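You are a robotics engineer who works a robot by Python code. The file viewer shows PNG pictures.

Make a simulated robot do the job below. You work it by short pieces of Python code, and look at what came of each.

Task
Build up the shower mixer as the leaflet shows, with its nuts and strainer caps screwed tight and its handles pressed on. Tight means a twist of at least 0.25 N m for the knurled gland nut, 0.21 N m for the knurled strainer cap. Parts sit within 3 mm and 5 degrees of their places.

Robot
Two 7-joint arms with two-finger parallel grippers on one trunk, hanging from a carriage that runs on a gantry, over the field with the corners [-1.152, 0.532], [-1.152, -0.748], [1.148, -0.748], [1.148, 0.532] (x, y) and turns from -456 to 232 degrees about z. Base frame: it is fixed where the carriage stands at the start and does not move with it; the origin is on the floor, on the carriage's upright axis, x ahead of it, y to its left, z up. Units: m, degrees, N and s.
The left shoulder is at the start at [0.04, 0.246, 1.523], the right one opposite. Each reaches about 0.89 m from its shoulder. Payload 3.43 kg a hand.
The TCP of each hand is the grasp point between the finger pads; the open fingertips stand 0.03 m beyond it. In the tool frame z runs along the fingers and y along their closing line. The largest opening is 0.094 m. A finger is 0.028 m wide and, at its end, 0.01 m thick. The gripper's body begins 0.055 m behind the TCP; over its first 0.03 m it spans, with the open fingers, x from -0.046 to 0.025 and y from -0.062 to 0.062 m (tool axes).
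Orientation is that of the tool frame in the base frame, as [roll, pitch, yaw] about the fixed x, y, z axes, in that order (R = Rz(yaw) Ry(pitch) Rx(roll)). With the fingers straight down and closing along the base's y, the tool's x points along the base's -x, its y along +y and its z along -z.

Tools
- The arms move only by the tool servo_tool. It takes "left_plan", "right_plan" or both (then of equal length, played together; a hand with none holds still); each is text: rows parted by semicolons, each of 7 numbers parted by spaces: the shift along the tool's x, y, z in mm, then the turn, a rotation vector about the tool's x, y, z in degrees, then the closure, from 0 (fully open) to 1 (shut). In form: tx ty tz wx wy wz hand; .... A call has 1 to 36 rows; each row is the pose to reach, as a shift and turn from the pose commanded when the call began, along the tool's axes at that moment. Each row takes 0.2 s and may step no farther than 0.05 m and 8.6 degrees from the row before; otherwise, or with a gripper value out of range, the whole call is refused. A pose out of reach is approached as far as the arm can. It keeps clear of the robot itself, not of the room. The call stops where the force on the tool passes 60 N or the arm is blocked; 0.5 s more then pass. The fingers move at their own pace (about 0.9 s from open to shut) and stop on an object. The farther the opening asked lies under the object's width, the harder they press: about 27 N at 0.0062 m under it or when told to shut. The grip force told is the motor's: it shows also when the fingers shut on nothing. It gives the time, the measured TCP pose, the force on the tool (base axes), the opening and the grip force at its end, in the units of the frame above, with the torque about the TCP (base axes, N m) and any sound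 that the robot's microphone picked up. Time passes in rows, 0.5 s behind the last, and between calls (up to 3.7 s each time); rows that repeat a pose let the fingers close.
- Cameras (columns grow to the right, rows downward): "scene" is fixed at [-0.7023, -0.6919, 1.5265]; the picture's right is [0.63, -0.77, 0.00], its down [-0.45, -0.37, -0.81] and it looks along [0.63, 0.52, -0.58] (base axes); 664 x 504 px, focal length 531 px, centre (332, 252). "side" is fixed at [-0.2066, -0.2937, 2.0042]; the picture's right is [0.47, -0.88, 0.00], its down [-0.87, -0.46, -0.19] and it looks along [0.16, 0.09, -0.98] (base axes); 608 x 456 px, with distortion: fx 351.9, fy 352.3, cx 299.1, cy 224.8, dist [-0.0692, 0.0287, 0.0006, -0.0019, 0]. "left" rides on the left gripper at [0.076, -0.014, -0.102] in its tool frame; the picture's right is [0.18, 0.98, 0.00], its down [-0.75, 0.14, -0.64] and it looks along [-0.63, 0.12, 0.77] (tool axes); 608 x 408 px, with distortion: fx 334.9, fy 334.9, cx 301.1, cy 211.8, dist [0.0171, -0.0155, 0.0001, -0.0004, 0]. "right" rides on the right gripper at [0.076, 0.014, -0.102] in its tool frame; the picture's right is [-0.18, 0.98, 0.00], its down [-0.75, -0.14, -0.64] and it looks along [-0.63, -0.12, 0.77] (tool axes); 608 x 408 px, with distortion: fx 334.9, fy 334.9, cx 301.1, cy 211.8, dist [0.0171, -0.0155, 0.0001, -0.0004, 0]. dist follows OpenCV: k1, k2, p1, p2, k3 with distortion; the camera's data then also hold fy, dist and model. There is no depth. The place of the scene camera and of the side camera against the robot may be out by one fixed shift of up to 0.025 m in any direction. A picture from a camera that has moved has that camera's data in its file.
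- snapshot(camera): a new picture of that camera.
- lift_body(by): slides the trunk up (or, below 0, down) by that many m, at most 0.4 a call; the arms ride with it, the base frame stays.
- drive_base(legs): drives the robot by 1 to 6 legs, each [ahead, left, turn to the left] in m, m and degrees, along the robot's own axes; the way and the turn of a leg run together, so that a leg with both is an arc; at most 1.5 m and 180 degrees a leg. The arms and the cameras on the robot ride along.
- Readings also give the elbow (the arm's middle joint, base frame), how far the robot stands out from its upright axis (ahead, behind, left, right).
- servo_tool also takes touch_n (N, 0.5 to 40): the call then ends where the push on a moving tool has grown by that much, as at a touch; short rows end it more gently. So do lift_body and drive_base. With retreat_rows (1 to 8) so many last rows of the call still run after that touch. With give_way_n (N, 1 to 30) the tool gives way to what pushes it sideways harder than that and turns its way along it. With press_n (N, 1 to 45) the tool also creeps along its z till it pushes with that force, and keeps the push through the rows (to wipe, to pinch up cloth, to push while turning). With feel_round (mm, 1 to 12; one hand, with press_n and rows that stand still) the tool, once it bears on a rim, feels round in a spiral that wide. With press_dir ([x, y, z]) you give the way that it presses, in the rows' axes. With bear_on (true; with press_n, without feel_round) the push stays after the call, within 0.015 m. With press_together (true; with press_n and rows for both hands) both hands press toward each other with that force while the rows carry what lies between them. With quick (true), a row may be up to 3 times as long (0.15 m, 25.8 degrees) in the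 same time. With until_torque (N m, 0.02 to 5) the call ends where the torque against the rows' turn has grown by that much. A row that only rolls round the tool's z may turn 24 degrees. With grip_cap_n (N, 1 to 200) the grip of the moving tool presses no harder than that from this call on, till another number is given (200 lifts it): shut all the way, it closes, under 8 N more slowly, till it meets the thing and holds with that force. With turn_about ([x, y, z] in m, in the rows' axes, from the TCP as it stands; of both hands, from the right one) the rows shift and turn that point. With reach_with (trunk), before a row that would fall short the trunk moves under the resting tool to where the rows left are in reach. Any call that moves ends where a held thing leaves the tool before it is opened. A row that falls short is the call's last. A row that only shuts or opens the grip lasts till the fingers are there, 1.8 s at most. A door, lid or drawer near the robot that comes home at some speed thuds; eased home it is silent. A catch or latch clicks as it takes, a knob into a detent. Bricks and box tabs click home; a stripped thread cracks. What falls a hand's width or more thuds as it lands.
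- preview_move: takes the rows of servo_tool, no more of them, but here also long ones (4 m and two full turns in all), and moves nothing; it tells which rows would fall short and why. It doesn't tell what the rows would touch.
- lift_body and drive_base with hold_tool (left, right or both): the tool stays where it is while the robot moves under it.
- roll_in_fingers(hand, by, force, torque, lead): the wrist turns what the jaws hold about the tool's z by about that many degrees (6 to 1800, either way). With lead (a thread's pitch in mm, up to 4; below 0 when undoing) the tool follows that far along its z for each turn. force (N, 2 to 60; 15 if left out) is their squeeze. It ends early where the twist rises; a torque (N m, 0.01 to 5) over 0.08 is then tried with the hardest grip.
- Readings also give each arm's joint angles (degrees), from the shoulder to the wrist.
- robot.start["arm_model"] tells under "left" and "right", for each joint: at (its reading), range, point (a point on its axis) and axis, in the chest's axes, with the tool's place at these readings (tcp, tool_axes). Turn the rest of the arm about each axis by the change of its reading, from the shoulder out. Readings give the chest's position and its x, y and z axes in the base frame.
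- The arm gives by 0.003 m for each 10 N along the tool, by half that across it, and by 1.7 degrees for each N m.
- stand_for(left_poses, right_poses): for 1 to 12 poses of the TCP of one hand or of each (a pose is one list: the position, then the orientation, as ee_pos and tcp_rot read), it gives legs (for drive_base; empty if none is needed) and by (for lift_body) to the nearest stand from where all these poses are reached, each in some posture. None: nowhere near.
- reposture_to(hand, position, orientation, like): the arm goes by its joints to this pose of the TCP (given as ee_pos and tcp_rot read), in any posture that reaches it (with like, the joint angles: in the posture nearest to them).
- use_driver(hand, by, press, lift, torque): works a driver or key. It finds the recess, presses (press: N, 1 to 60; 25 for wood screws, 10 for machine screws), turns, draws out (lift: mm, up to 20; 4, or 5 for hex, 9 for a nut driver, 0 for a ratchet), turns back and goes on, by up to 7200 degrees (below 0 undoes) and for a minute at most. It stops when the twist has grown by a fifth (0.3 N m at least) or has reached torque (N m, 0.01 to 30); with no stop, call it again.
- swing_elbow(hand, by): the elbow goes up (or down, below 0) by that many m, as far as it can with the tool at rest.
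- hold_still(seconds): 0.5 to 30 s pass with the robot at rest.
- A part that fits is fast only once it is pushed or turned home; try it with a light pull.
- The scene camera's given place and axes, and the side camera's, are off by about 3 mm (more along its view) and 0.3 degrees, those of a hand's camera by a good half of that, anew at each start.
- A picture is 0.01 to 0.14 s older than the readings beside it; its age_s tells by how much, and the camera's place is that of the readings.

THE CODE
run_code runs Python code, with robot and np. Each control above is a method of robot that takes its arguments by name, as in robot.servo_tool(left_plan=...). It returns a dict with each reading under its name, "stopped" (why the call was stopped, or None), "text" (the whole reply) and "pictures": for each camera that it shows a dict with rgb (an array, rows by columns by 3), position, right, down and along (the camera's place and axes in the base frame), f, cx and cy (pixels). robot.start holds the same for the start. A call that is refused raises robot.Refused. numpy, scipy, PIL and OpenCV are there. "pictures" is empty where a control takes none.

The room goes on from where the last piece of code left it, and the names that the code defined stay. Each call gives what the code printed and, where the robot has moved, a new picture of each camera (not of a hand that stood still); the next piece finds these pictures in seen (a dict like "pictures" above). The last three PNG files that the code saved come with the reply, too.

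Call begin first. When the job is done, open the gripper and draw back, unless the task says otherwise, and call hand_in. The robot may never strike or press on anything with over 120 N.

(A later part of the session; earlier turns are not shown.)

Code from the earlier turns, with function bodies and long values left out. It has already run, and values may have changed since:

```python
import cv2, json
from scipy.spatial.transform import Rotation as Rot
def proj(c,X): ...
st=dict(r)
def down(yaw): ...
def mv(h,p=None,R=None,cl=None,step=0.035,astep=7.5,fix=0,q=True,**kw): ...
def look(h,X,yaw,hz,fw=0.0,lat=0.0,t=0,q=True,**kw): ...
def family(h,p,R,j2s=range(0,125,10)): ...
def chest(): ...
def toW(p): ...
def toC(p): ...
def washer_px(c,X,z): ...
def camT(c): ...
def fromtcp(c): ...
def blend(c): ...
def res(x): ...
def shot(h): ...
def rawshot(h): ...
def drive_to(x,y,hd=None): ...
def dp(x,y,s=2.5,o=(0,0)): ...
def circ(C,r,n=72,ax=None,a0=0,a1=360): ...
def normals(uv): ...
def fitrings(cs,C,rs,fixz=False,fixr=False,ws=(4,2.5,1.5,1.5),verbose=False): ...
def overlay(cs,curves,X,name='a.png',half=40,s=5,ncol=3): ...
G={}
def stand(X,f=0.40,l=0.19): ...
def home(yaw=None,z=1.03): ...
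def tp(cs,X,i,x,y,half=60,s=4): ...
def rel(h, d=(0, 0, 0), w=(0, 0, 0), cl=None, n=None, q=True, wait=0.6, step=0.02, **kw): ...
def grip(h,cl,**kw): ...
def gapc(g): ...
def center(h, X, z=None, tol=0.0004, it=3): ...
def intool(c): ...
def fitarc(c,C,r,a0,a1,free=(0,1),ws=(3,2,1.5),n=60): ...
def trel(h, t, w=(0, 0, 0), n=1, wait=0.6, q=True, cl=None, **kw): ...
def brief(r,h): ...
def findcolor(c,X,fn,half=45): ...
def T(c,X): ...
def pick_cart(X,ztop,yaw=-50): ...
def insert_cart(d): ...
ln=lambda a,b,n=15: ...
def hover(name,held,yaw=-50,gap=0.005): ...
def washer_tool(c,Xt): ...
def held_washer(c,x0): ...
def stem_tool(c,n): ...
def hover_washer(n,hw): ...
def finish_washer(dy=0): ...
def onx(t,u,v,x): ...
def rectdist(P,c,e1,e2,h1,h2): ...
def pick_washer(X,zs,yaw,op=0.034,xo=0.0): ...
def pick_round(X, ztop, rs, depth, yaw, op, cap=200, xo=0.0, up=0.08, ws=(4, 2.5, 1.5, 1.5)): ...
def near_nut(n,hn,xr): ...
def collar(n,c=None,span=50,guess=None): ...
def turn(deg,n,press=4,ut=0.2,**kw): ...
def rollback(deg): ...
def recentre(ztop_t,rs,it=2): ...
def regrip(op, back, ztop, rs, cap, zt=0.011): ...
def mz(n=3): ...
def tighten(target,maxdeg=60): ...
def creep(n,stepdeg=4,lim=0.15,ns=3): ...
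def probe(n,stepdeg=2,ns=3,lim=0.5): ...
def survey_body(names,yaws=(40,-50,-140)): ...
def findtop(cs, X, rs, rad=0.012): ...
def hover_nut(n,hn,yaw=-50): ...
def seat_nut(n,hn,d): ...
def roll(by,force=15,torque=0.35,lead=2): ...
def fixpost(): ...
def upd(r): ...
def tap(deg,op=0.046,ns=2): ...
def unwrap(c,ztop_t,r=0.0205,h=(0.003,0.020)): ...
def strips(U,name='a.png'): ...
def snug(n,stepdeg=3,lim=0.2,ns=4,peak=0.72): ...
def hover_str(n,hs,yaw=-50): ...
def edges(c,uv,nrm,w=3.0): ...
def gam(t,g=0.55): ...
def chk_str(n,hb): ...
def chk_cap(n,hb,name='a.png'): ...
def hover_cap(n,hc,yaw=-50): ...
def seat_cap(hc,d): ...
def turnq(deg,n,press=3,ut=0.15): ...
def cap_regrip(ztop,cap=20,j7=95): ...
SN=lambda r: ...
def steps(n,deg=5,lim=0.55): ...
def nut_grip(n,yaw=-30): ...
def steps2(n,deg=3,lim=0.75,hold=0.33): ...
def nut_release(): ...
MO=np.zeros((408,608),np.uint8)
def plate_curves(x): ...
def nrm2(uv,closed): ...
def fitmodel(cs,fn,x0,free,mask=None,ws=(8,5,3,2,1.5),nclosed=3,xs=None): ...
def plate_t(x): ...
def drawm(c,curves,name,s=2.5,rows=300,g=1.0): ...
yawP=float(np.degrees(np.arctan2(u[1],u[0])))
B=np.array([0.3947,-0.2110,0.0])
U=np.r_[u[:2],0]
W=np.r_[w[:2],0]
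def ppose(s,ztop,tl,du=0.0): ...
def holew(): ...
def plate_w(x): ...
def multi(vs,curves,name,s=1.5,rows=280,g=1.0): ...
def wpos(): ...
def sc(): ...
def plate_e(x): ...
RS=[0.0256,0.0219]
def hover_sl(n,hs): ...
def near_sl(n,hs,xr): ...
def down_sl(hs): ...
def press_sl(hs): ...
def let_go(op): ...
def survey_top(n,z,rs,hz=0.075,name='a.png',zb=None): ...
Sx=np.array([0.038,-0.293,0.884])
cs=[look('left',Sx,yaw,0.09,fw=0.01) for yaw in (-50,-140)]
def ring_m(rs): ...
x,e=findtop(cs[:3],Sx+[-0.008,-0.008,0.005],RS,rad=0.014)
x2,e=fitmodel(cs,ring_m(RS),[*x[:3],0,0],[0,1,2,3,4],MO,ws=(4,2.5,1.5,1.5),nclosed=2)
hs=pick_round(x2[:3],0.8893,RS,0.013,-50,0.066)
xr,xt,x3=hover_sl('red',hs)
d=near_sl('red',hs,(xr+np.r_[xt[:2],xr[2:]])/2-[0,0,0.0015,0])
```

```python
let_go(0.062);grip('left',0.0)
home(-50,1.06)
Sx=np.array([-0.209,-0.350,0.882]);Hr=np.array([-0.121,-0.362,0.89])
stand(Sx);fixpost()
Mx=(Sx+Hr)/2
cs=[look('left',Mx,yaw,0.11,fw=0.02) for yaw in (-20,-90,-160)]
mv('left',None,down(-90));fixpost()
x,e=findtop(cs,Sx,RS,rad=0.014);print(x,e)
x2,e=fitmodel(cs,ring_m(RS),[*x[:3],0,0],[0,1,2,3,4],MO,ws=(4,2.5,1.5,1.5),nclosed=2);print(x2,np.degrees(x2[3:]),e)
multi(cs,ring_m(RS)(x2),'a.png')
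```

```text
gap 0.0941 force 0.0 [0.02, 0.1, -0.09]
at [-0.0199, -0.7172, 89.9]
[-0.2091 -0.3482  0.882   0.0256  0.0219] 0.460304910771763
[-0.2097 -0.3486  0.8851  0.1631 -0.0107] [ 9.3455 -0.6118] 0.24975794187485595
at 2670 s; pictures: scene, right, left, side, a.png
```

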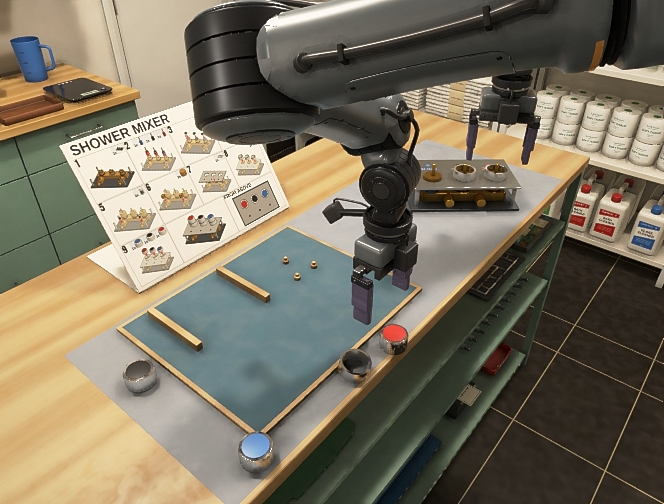

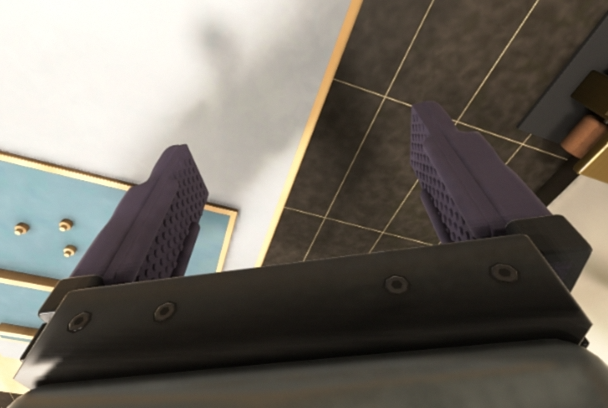

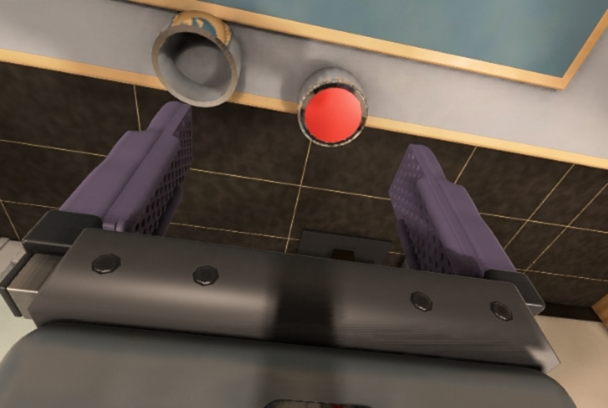

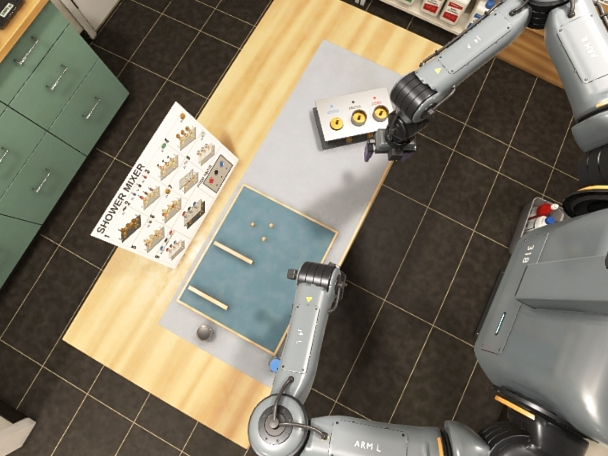

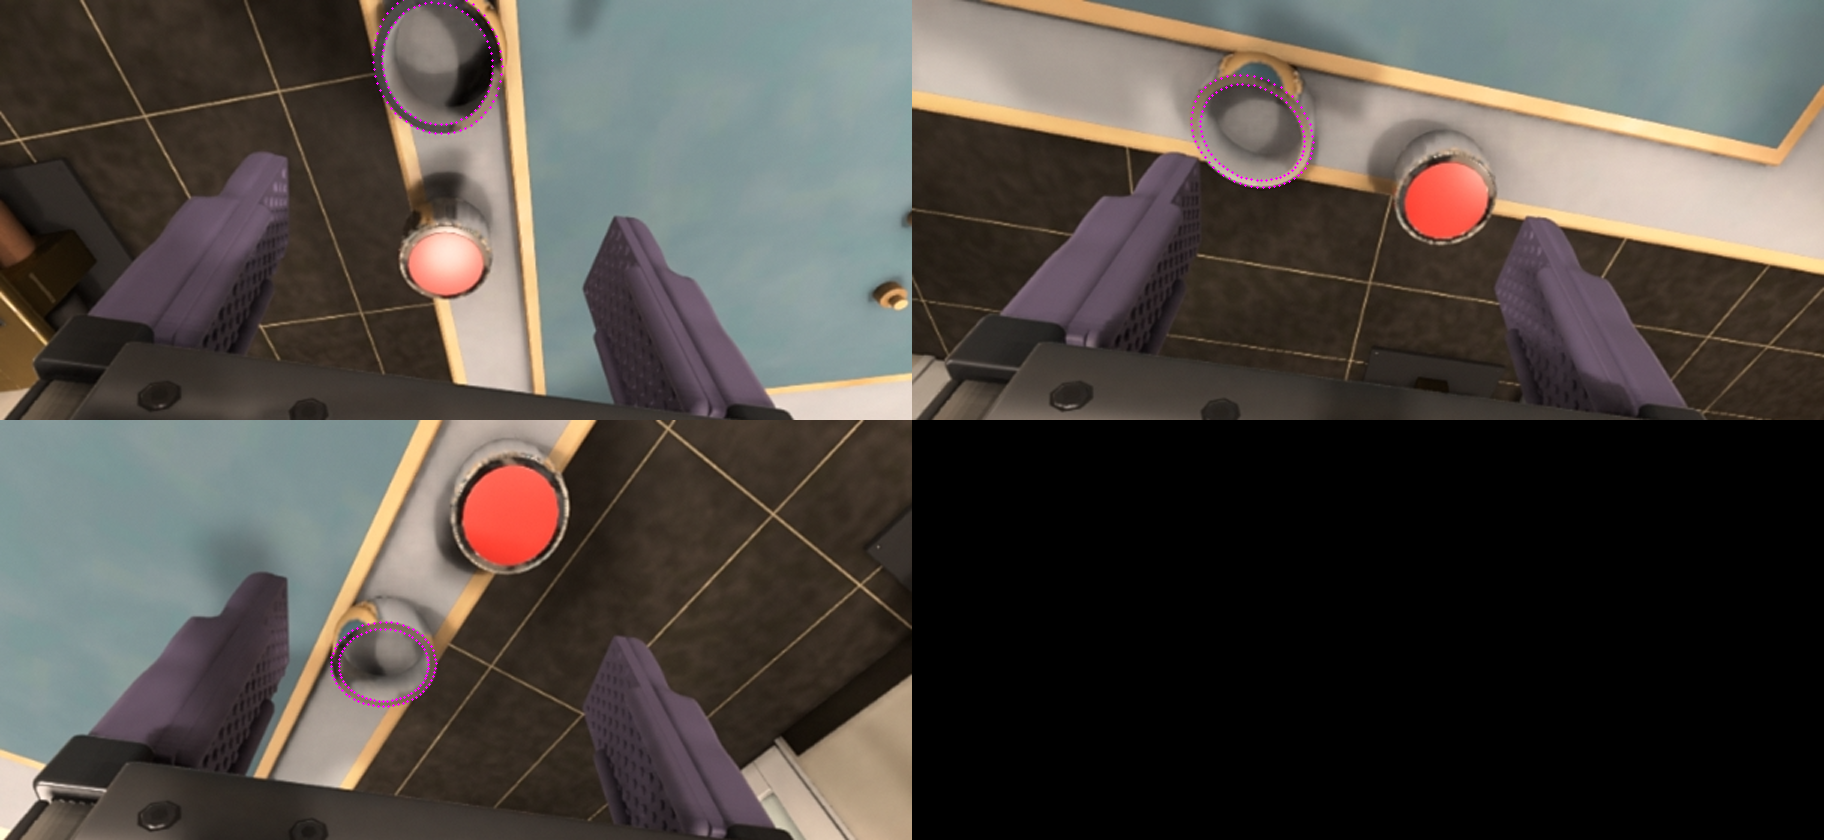

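```python
def pick_axis(x2,rs,depth,yaw,op,cap=200):
    Ra=Rot.from_rotvec([x2[3],x2[4],0]).as_matrix();R=Ra@down(yaw);n=Ra[:,2];X=np.array(x2[:3]);zt=0.030-depth
    mv('left',X+n*0.11,R,cl=gapc(op))
    mv('left',X+n*0.05,R)
    c=shot('left');t=intool(c);Xt=T(c,X)
    x,e=fitrings([t],Xt,rs,fixz=True,fixr=True);print('top in tool',Xt,x,e)
    assert np.linalg.norm(x[:2]-Xt[:2])<0.003
    trel('left',[x[0]*1000,x[1]*1000+0.7,0])
    r=trel('left',[0,0,(Xt[2]-zt)*1000],n=8,touch_n=3);assert not r.get('stopped')
    for i in range(2):
        c1=shot('left');t1=intool(c1);z1=T(c1,X)[2];x,e=fitrings([t1],[0,-.0007,z1],rs,fixz=True,fixr=True);print(x,e)
        if np.hypot(x[0],x[1]+.0007)<0.0006: break
        trel('left',[x[0]*900,(x[1]+0.0007)*900,0])
    grip('left',1.0,grip_cap_n=cap)
    trel('left',[0,0,-20],n=4);rel('left',[0,0,0.06])
    mv('left',None,down(yaw))
    c3=shot('left');t3=intool(c3);x3,e=fitrings([t3],[0,-.0007,z1],rs,fixz=True,fixr=True,ws=(2.5,1.5,1.5));print('held',x3,e)
    x4,e=fitmodel([t3],ring_m(rs),[*x3[:3],0,0],[0,1,2,3,4],None,ws=(2,1.5),nclosed=2);print('free fit',x4[:3],np.degrees(x4[3:]),e)
    overlay([t1,t3],[circ(x3[:3],r_,36) for r_ in rs],[0,0,.02],'c.png',half=80,s=4)
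    return x3[:3]
hs=pick_axis(x2,RS,0.013,-90,0.064)
```

```text
top in tool [-0.0003 -0.0005  0.0501] [-0.0003 -0.0008  0.0501  0.0256  0.0219] 0.12405589248468946
[-0.     -0.0013  0.0158  0.0256  0.0219] 0.2593657124614366
[ 0.0008 -0.0005  0.0157  0.0256  0.0219] 0.3687996083767954
gap 0.0493 force 27.2 [-0.17, -0.26, -0.14]
held [ 0.0001 -0.0008  0.0157  0.0256  0.0219] 0.21993563313693712
free fit [-0.     -0.0008  0.016 ] [-0.0914  0.5155] 0.09698417883378137
at 2686 s; pictures: scene, left, side, c.png
```

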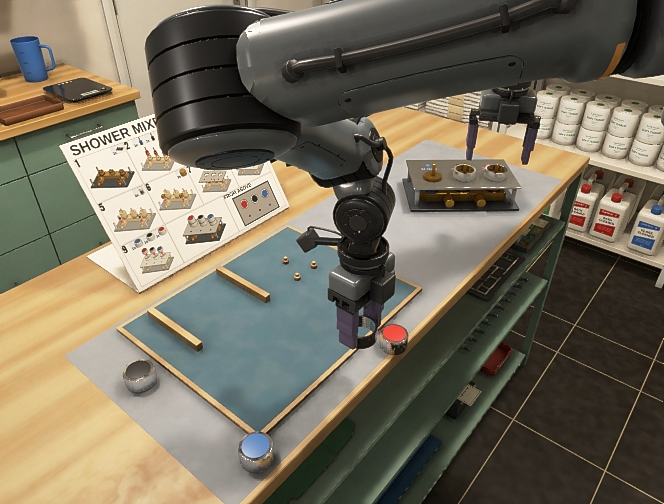

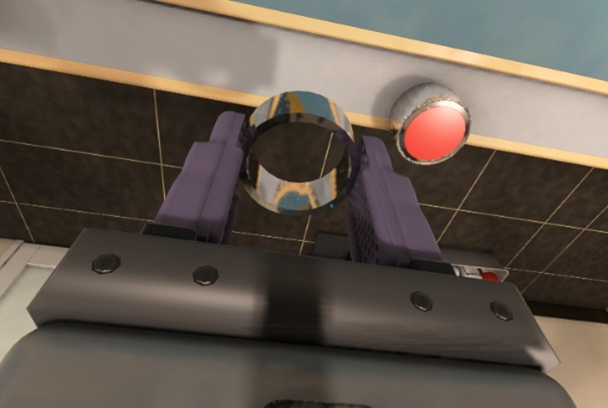

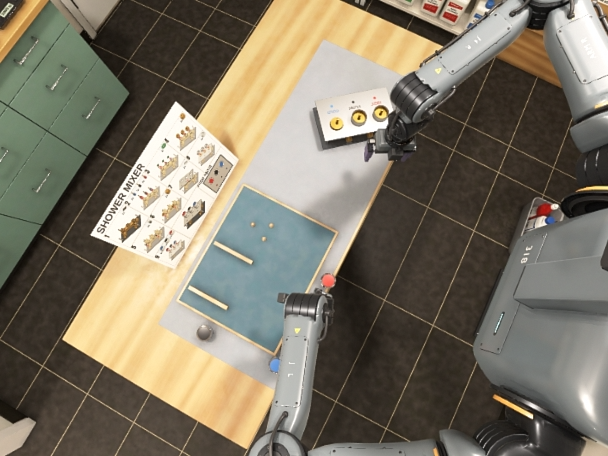

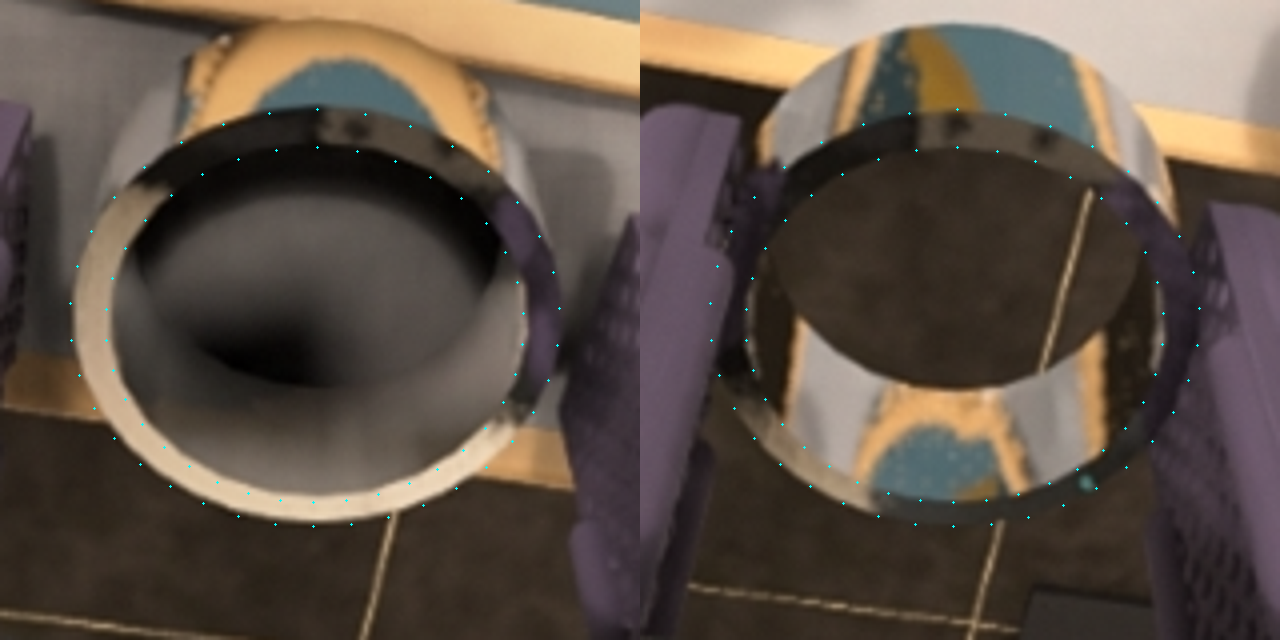

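```python
hs=np.array([0.0,-0.0008,0.0162])
home(-50,1.05)
xr,xt,x3=hover_sl('blue',hs)
assert np.linalg.norm(xr[:2]-xt[:2])<0.002
d=near_sl('blue',hs,(xr+np.r_[xt[:2],xr[2:]])/2-[0,0,0.0015,0])
if np.linalg.norm(d)<1: zb=down_sl(hs);zb=press_sl(hs)
```

```text
at [0.5397, -0.5576, 89.8]
nut [ 0.0003 -0.0013  0.0731] [ 0.0005 -0.0008  0.0731  0.0208] 0.12888246617314297
tip [ 0.0001 -0.0015  0.0436  0.0038] 0.1310214972554811
sleeve [-0.0001 -0.0008  0.0162  0.0256  0.0219] 0.17049413095032606
nut [-0.811  -0.188  25.4543] 0.03230013905104182 tip [-0.842  -0.4991 -4.0457] 0.2850346876806886
nut [-0.6382  0.782  26.1459] 0.08635558664641996 tip [-0.6548  0.3058 -3.3541] 0.32533425040258335
nut [ 0.6009 -0.2117 25.8346] 0.11685550767139455 tip [ 0.4486 -0.6591 -3.6654] 0.17021089958253638
left pos [ 0.3465 -0.1551  0.9616] rot [179.9, -0.1, 130.6] F [-0.3, -0.3, -0.1] M [-0.02, -0.02, -0.01] gap 0.0493 g 27.1 q [  70   36 -110   97  -59  -19    9]
  >> stops so far: 1 | stopped in row 13 (left hand): the force on the tool changed by as much as was asked; the commanded pose now lies on the row's line, as far along as the tool got
sleeve bottom 0.9249 [-0.59, -0.06, 0.68] stopped in row 13 (left hand): the force on the tool changed by as much as was asked; the commanded pose now lies on the row's line, as far along as the tool got
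left pos [ 0.3463 -0.1551  0.9616] rot [179.9, 0.0, 130.6] F [0.0, -1.0, 2.1] M [-0.05, -0.06, -0.02] gap 0.0493 g 26.8 q [  70   37 -110   97  -59  -19    9]
  >> stops so far: 1
sleeve bottom 0.9249 [0.18, -0.29, 2.63] [-0.06, -0.04, -0.04]
at 2709 s; pictures: scene, right, left, side, a.png
```

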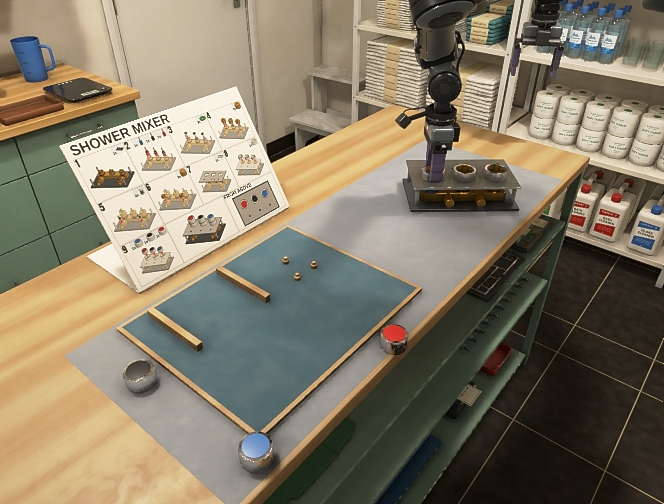

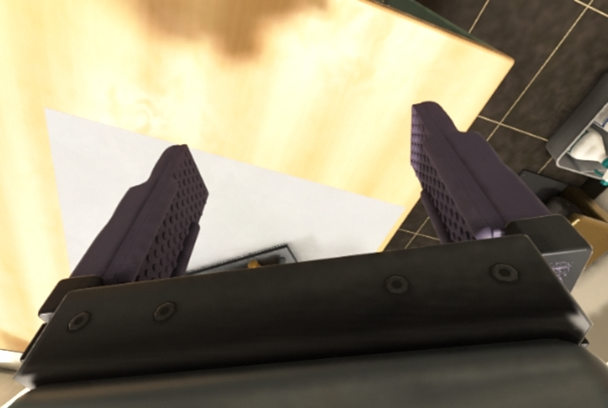

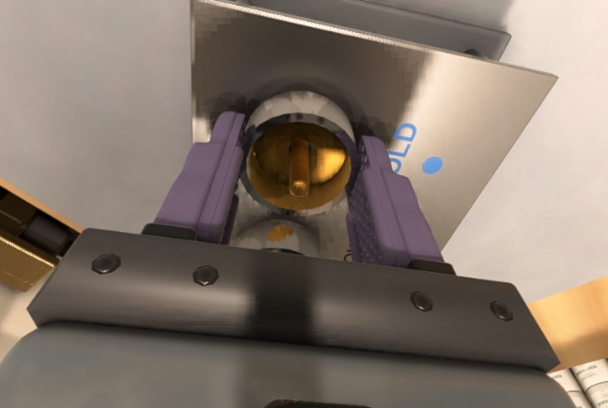

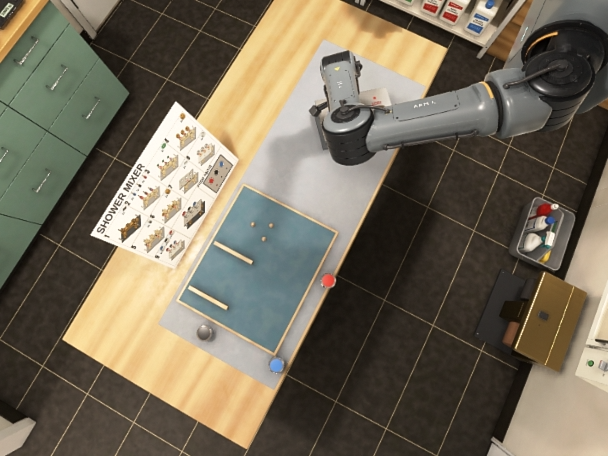

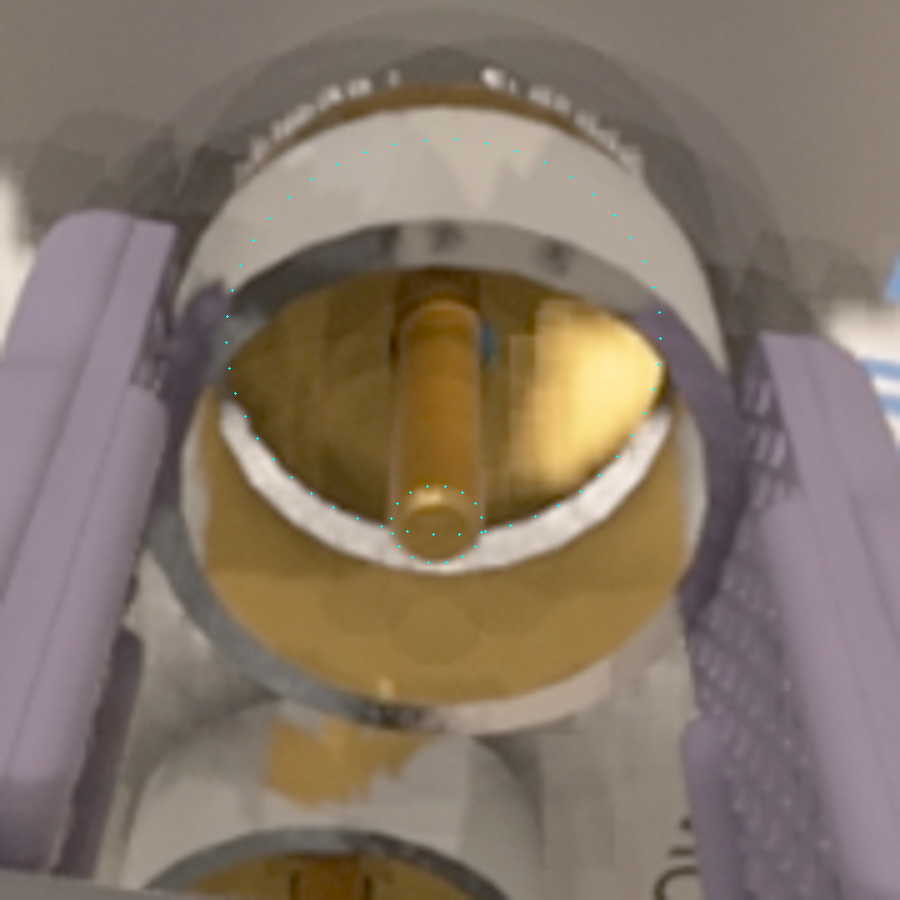

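```python
let_go(0.062);grip('left',0.0)
Bc=B+[0,0,0.945]
vs=[look('left',Bc,yawP+90,0.06,fw=0.13,t=25)]
mv('left',Bc+[0,0,0.12],down(yawP+90))
vs.append(look('left',Bc,yawP+90,0.13,fw=0.04));fixpost()
vs.append(look('left',Bc,yawP,0.13,fw=0.07))
vs.append(look('left',Bc,yawP-90,0.13,fw=0.04));fixpost()
mv('left',None,down(yawP))
cur=[]
for n in ('red','black','blue'):
    x,e=fitmodel(vs,ring_m(RS),[*G[n][:2],0.9455,0,0],[0,1,2,3,4],MO,ws=(3,2,1.5),nclosed=2);cur+=ring_m(RS)(x)
    print(n,'u %.4f w %.4f z %.4f'%((x[:3]-B)@U,(x[:3]-B)@W,x[2]),np.degrees(x[3:]),e)
multi(vs,[],'a.png')
```

```text
gap 0.0939 force 0.1 [0.03, 0.0, -0.02]
red u 0.0751 w 0.0007 z 0.9437 [0.6039 0.6819] 0.26509643411068157
black u -0.0001 w 0.0012 z 0.9439 [-0.8168 -0.8505] 0.19412182391226593
blue u -0.0746 w 0.0001 z 0.9447 [-1.1683  0.5796] 0.3389681012213235
at 2736 s; pictures: scene, left, side, a.png
```

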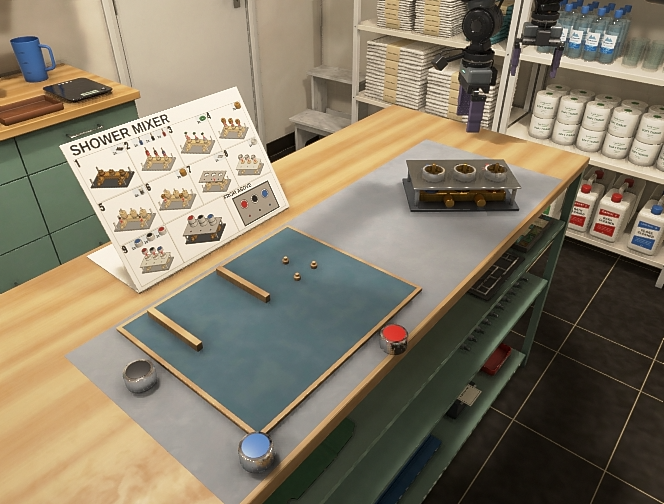

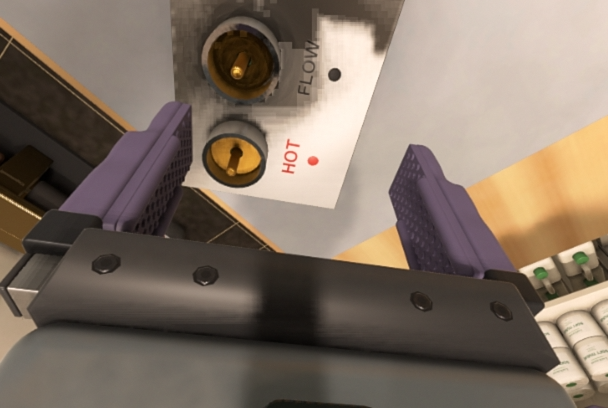

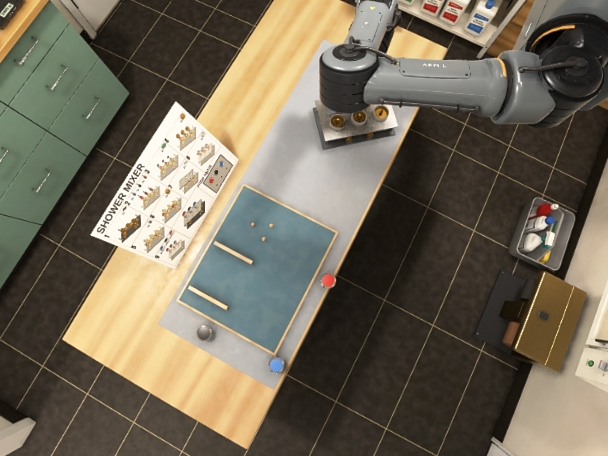

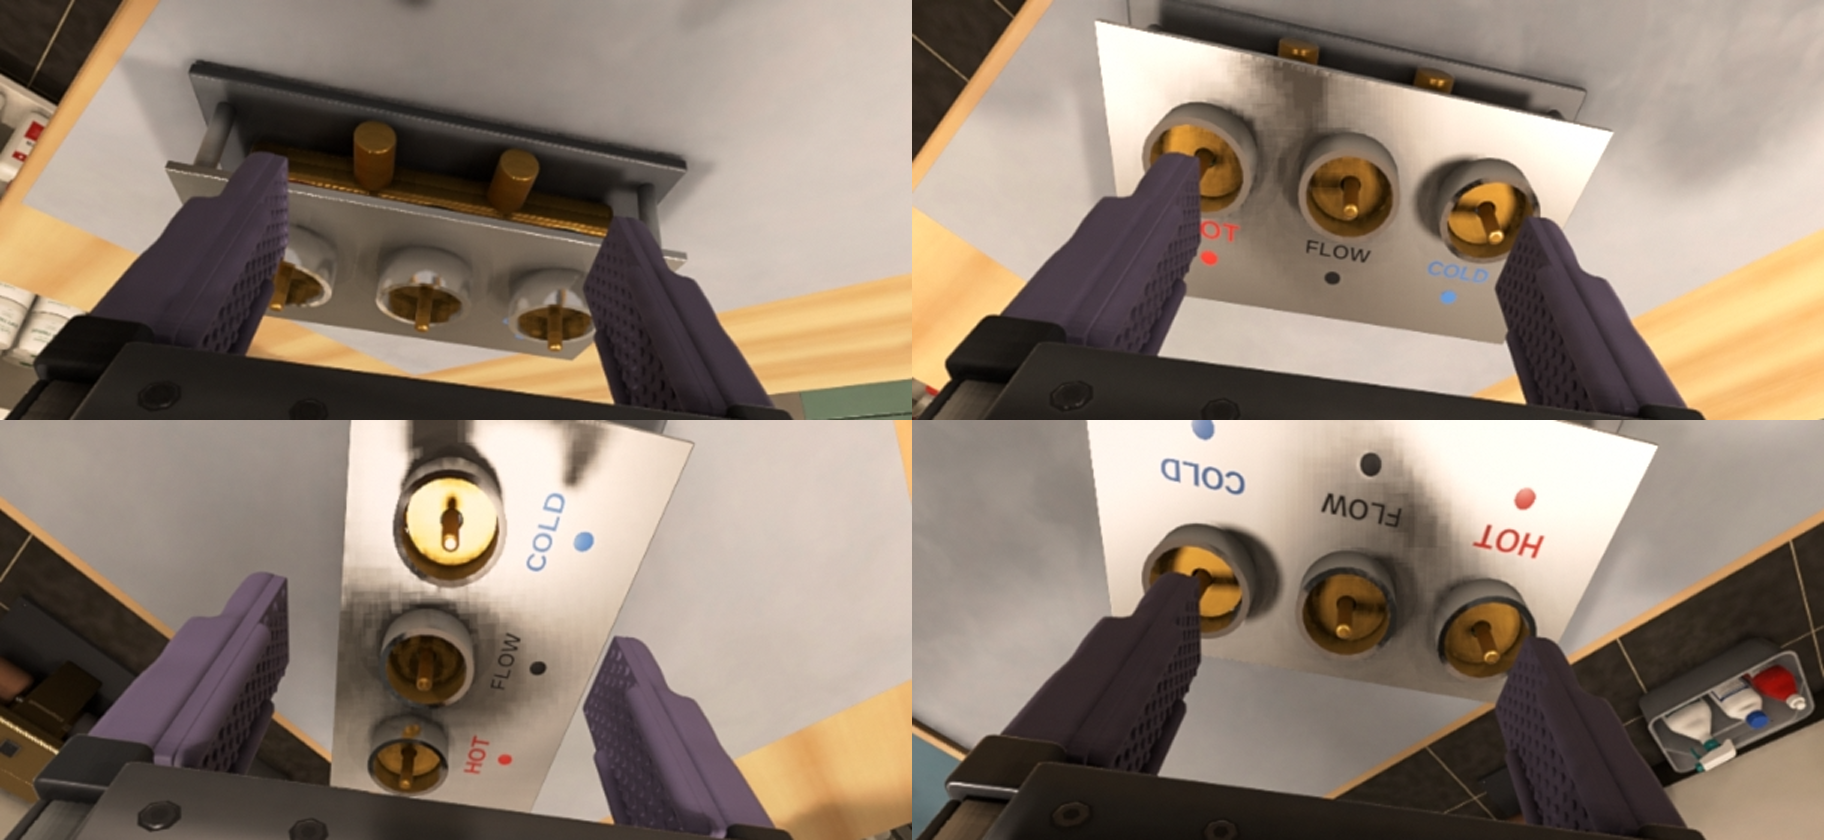

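```python
home(-50,1.06)
stand(Hr);fixpost()
def view_h(H,yaws=(-10,-90,-170),obl=None):
    cs=[look('left',H,yaw,0.085,fw=0.01) for yaw in yaws]
    mv('left',None,down(-90));fixpost()
    if obl is not None:
        cs.append(look('left',H,obl,0.05,fw=0.06,t=25));mv('left',H+[0,0,0.12],down(-90));fixpost()
    return cs
cs=view_h(Hr,obl=-20)
x,e=findtop(cs[:3],Hr,[0.018],rad=0.012);print(x,e)
x,e=fitrings(cs,x[:3],[0.018]);print(x,e)
overlay(cs,[circ(x[:3],x[3],48)],x[:3],'a.png',half=70,s=4,ncol=2)
```

```text
at [0.0653, -0.7252, 89.9]
[-0.1218 -0.3608  0.89    0.018 ] 0.5185294732750618
[-0.1213 -0.3616  0.8884  0.0187] 0.2506744685322149
at 2761 s; pictures: scene, right, left, side, a.png
```

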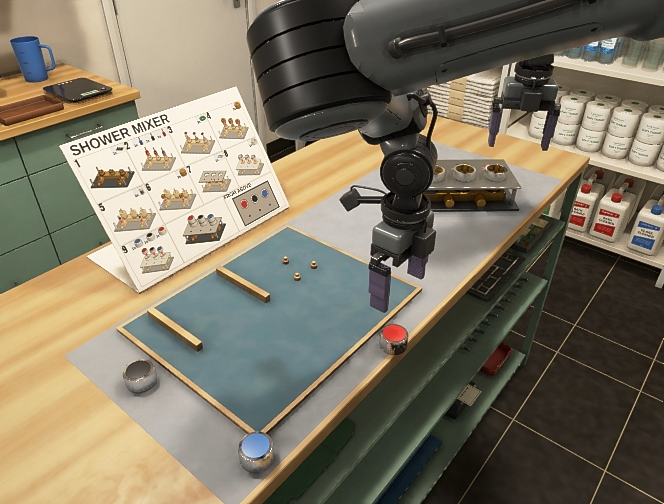

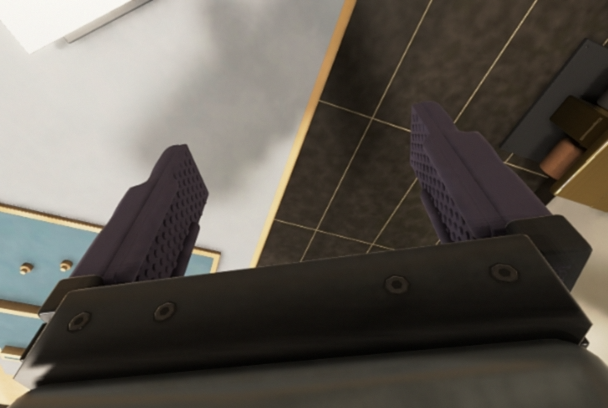

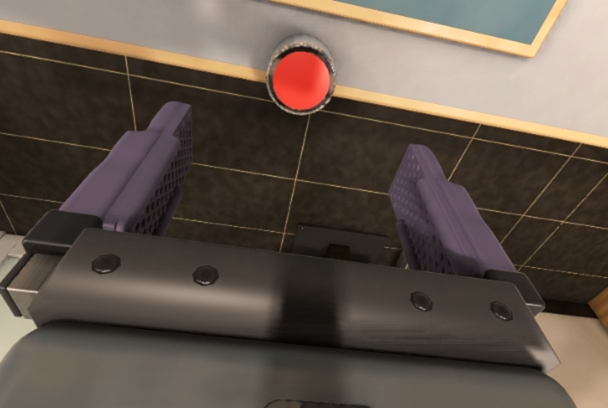

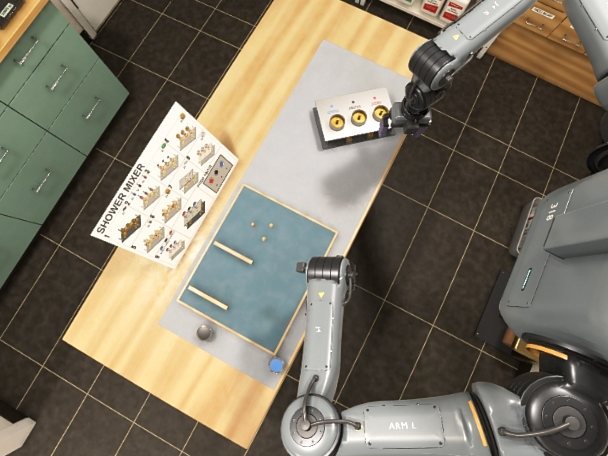

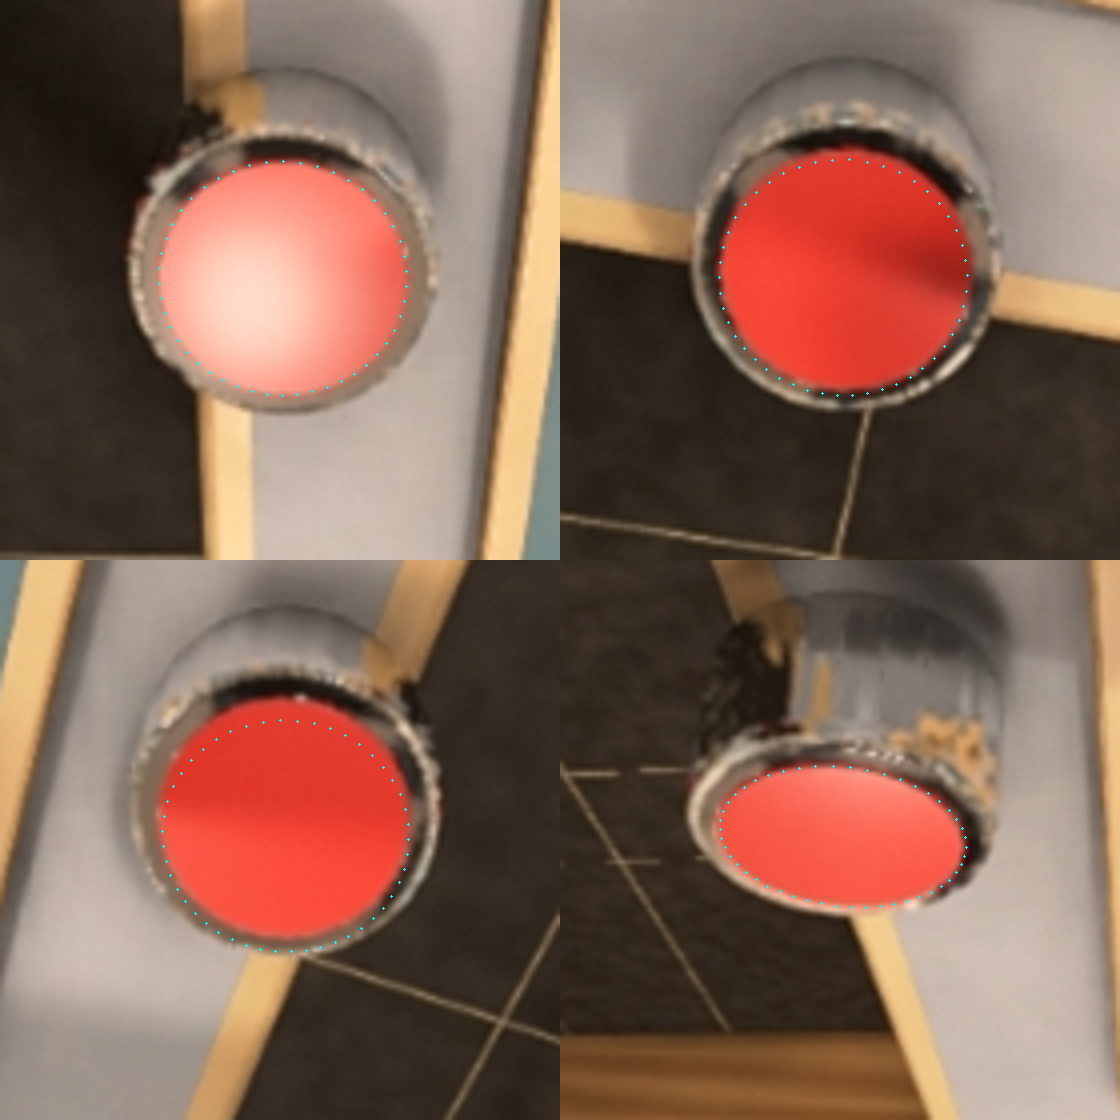

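```python
x,e=fitrings(cs,[-0.1200,-0.3610,0.8855],[0.0188],ws=(5,4,2.5,1.5,1.5));print(x,e)
x2,e=fitmodel(cs,ring_m([x[3]]),[*x[:3],0,0],[0,1,2,3,4],MO,ws=(2.5,1.5,1.5),nclosed=1);print(x2,np.degrees(x2[3:]),e)
overlay(cs,[circ(x[:3],x[3],48),circ(x[:3]-[0,0,0.002],0.0235,48),circ([x[0],x[1],0.860],0.0235,48)],x[:3],'a.png',half=70,s=4,ncol=2)
```

```text
[-0.1202 -0.3613  0.8861  0.019 ] 0.37675490271703643
[-0.1205 -0.3611  0.8866 -0.0523 -0.0253] [-2.9956 -1.4503] 0.4355084008841246
at 2761 s; pictures: a.png
```

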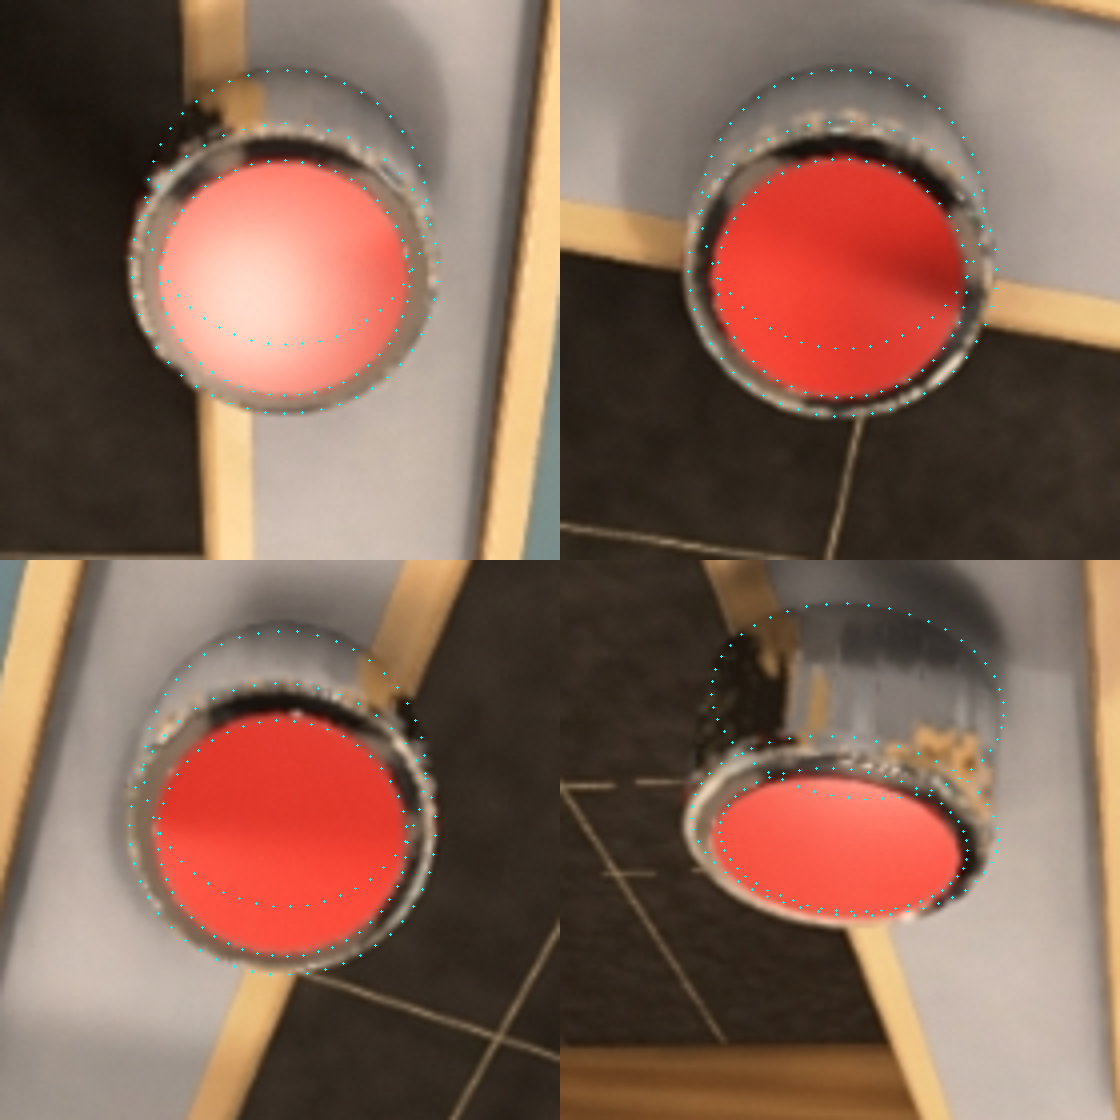

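```python
RH=[0.019]
def vis(c,X):
    uv=proj(c,X);return 8<uv[1]<400 and 8<uv[0]<600 and not MO[int(uv[1]),int(uv[0])]
DL={}
for n in ('red','black','blue'):
    ds=[]
    for c in vs[1:]:
        if not vis(c,G[n+'_tip']): continue
        xs,e=fitmodel([c],ring_m(RS),[*G[n][:2],0.945,0,0],[0,1],MO,ws=(3,2,1.5),nclosed=2)
        xt,e2=fitrings([c],[xs[0],xs[1],0.9595],[0.0038],fixz=True,fixr=True,ws=(3,2,1.5))
        ds.append([(xt[:3]-xs[:3])@U*1000,(xt[:3]-xs[:3])@W*1000])
    print(n,np.round(ds,2));DL[n]=np.mean(ds,0)
hh=pick_round(np.array([-0.1203,-0.3612,0.886]),0.886,RH,0.016,-90,0.061)
print(st['left_finger_gap'])
c=shot('left');t=intool(c)
x4,e=fitmodel([t],ring_m(RH),[*hh,0,0],[0,1,2,3,4],None,ws=(2,1.5),nclosed=1);print('free fit',x4[:3],np.degrees(x4[3:]),e)
```

```text
red [[ 0.11 -0.6 ]]
black [[-0.56 -0.34]
 [-0.93 -0.88]
 [-0.58 -0.84]]
blue [[-0.5   0.32]
 [-0.29  0.12]]
top in tool [-0.0026  0.0009  0.0448  0.019 ] 0.13467204284177142
[ 0.001  -0.0018  0.0147  0.019 ] 0.13077838516906143 [-0.1184 -0.3636  0.9007]
gap 0.0456 force 27.6 [0.18, -0.14, 0.08]
held [ 0.0004 -0.0007  0.0143  0.019 ] 0.2108370996545581
0.0453
free fit [-0.     -0.0007  0.0148] [-2.4574 -1.0247] 0.19500252794472378
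at 2775 s; pictures: scene, left, side, c.png
```

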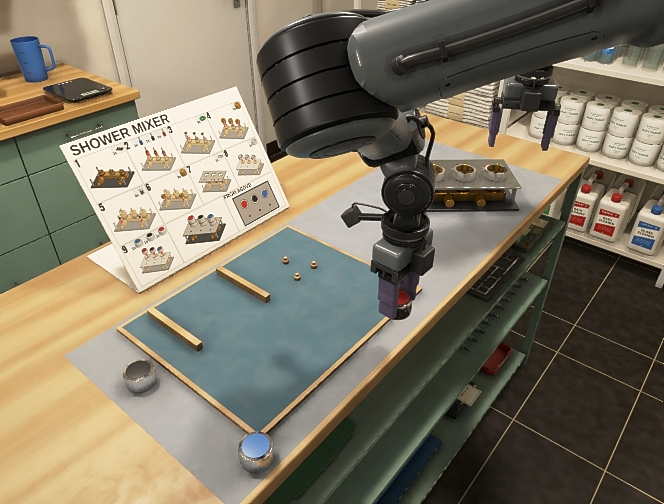

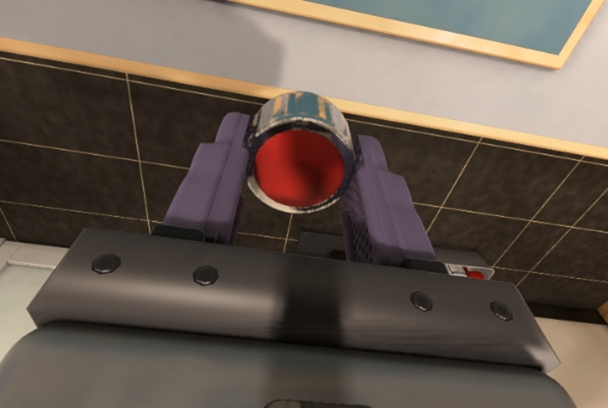

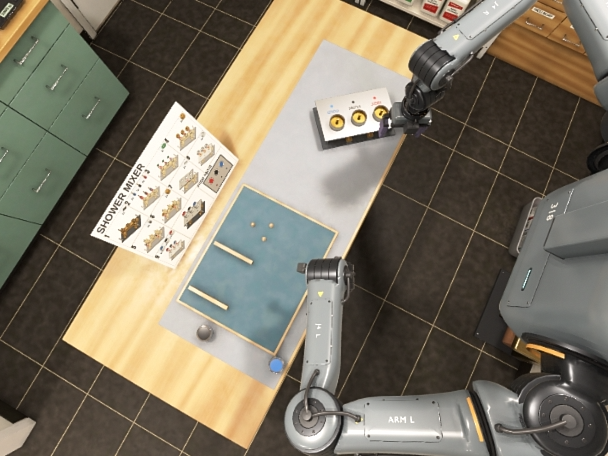

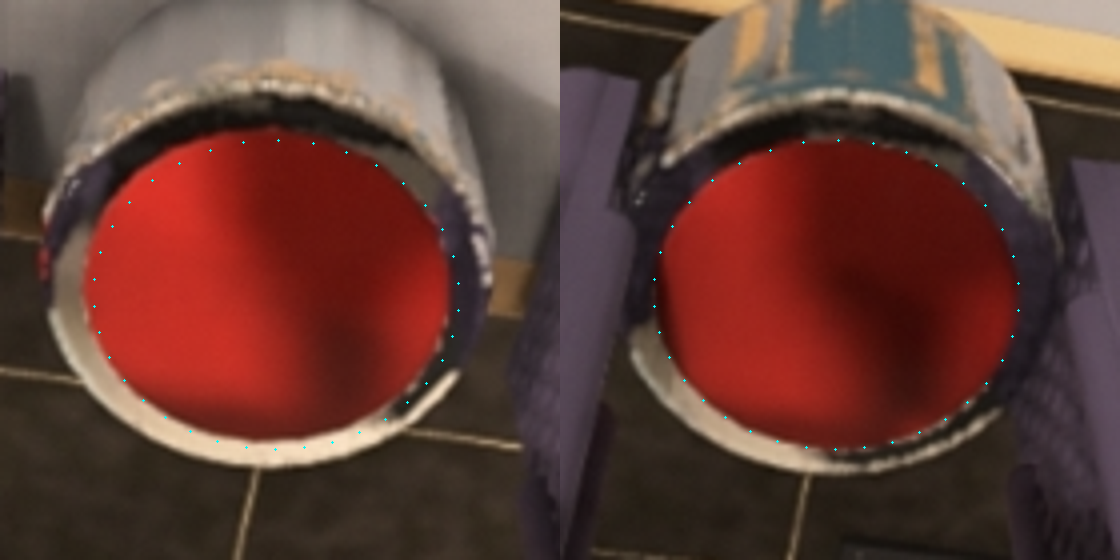

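```python
home(-50,1.07)
def hover_h(n,hh):
    X=G[n];stand(X);fixpost()
    mv('left',[X[0],X[1],1.075],down(yawP))
    c=shot('left');t=intool(c)
    Xs=T(c,[X[0],X[1],0.945]);Xt=T(c,[X[0],X[1],0.9595])
    xt,e=fitrings([t],Xt,[0.0038],fixz=True,fixr=True,ws=(3,2,1.5));print('tip',xt,e)
    MH=np.zeros((408,608),np.uint8);cv2.fillPoly(MH,[proj(t,circ([hh[0],hh[1],hh[2]+0.026],0.0250,48)).astype(np.int32)],1);MH[110:]=1
    xs,e=fitmodel([t],ring_m(RS),[xt[0],xt[1],Xs[2],0,0],[0,1],MH,ws=(3,2,1.5),nclosed=2);print('sleeve',xs[:3],e,'delta',(xt[:2]-xs[:2])*1000)
    x3,e=fitrings([t],hh,RH,fixz=True,fixr=True,ws=(2.5,1.5,1.5));print('handle',x3,e)
    overlay([t],[circ(xt[:3],.0038,16)]+ring_m(RS)(xs),Xt,'b.png',half=50,s=7)
    return xt[:3],xs[:3],x3[:3],MH
def near_h(n,hh,xt,xs,MH):
    X=G[n];dl=xt[:2]-xs[:2]
    trel('left',[(xt[0]-hh[0])*1000,(xt[1]-hh[1])*1000,(xt[2]-hh[2]-0.026-0.006)*1000],n=8)
    for i in range(4):
        c=shot('left');t=gam(intool(c));Xs=T(c,[X[0],X[1],0.945])
        x,e=fitmodel([t],ring_m(RS),[hh[0]-dl[0],hh[1]-dl[1],Xs[2],0,0],[0,1],MH,ws=(4,3,2,1.5),nclosed=2)
        d=(x[:2]+dl-hh[:2])*1000;print('offset',d,e,'gap to tip',(Xs[2]-0.0145-hh[2]-0.026)*1000)
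        if np.linalg.norm(d)<0.5 or i==3 or np.linalg.norm(d)>4: break
        trel('left',[d[0]*0.7,d[1]*0.7,0])
    overlay([t],ring_m(RS)(x)+[circ([hh[0],hh[1],hh[2]+0.026],0.0235,48)],[0,0,.045],'a.png',half=70,s=6)
    return d
xt,xs,hh,MH=hover_h('red',hh)
d=near_h('red',hh,xt,xs,MH)
```

```text
at [0.6415, -0.6625, 90.5]
tip [-0.0003 -0.0006  0.1164  0.0038] 0.3008130912081498
sleeve [-0.0006 -0.0001  0.1309] 0.13318547107408907 delta [ 0.3185 -0.5254]
handle [ 0.0004 -0.0008  0.0143  0.019 ] 0.12787587620194213
offset [-1.3293 -0.642 ] 0.11075765432745338 gap to tip 6.170092303269061
offset [-0.2166 -0.5497] 0.11925128800946896 gap to tip 5.861876842659871
offset [-0.1019  0.4062] 0.07918033084948349 gap to tip 5.398246510367934
at 2790 s; pictures: scene, right, left, side, b.png, a.png
```

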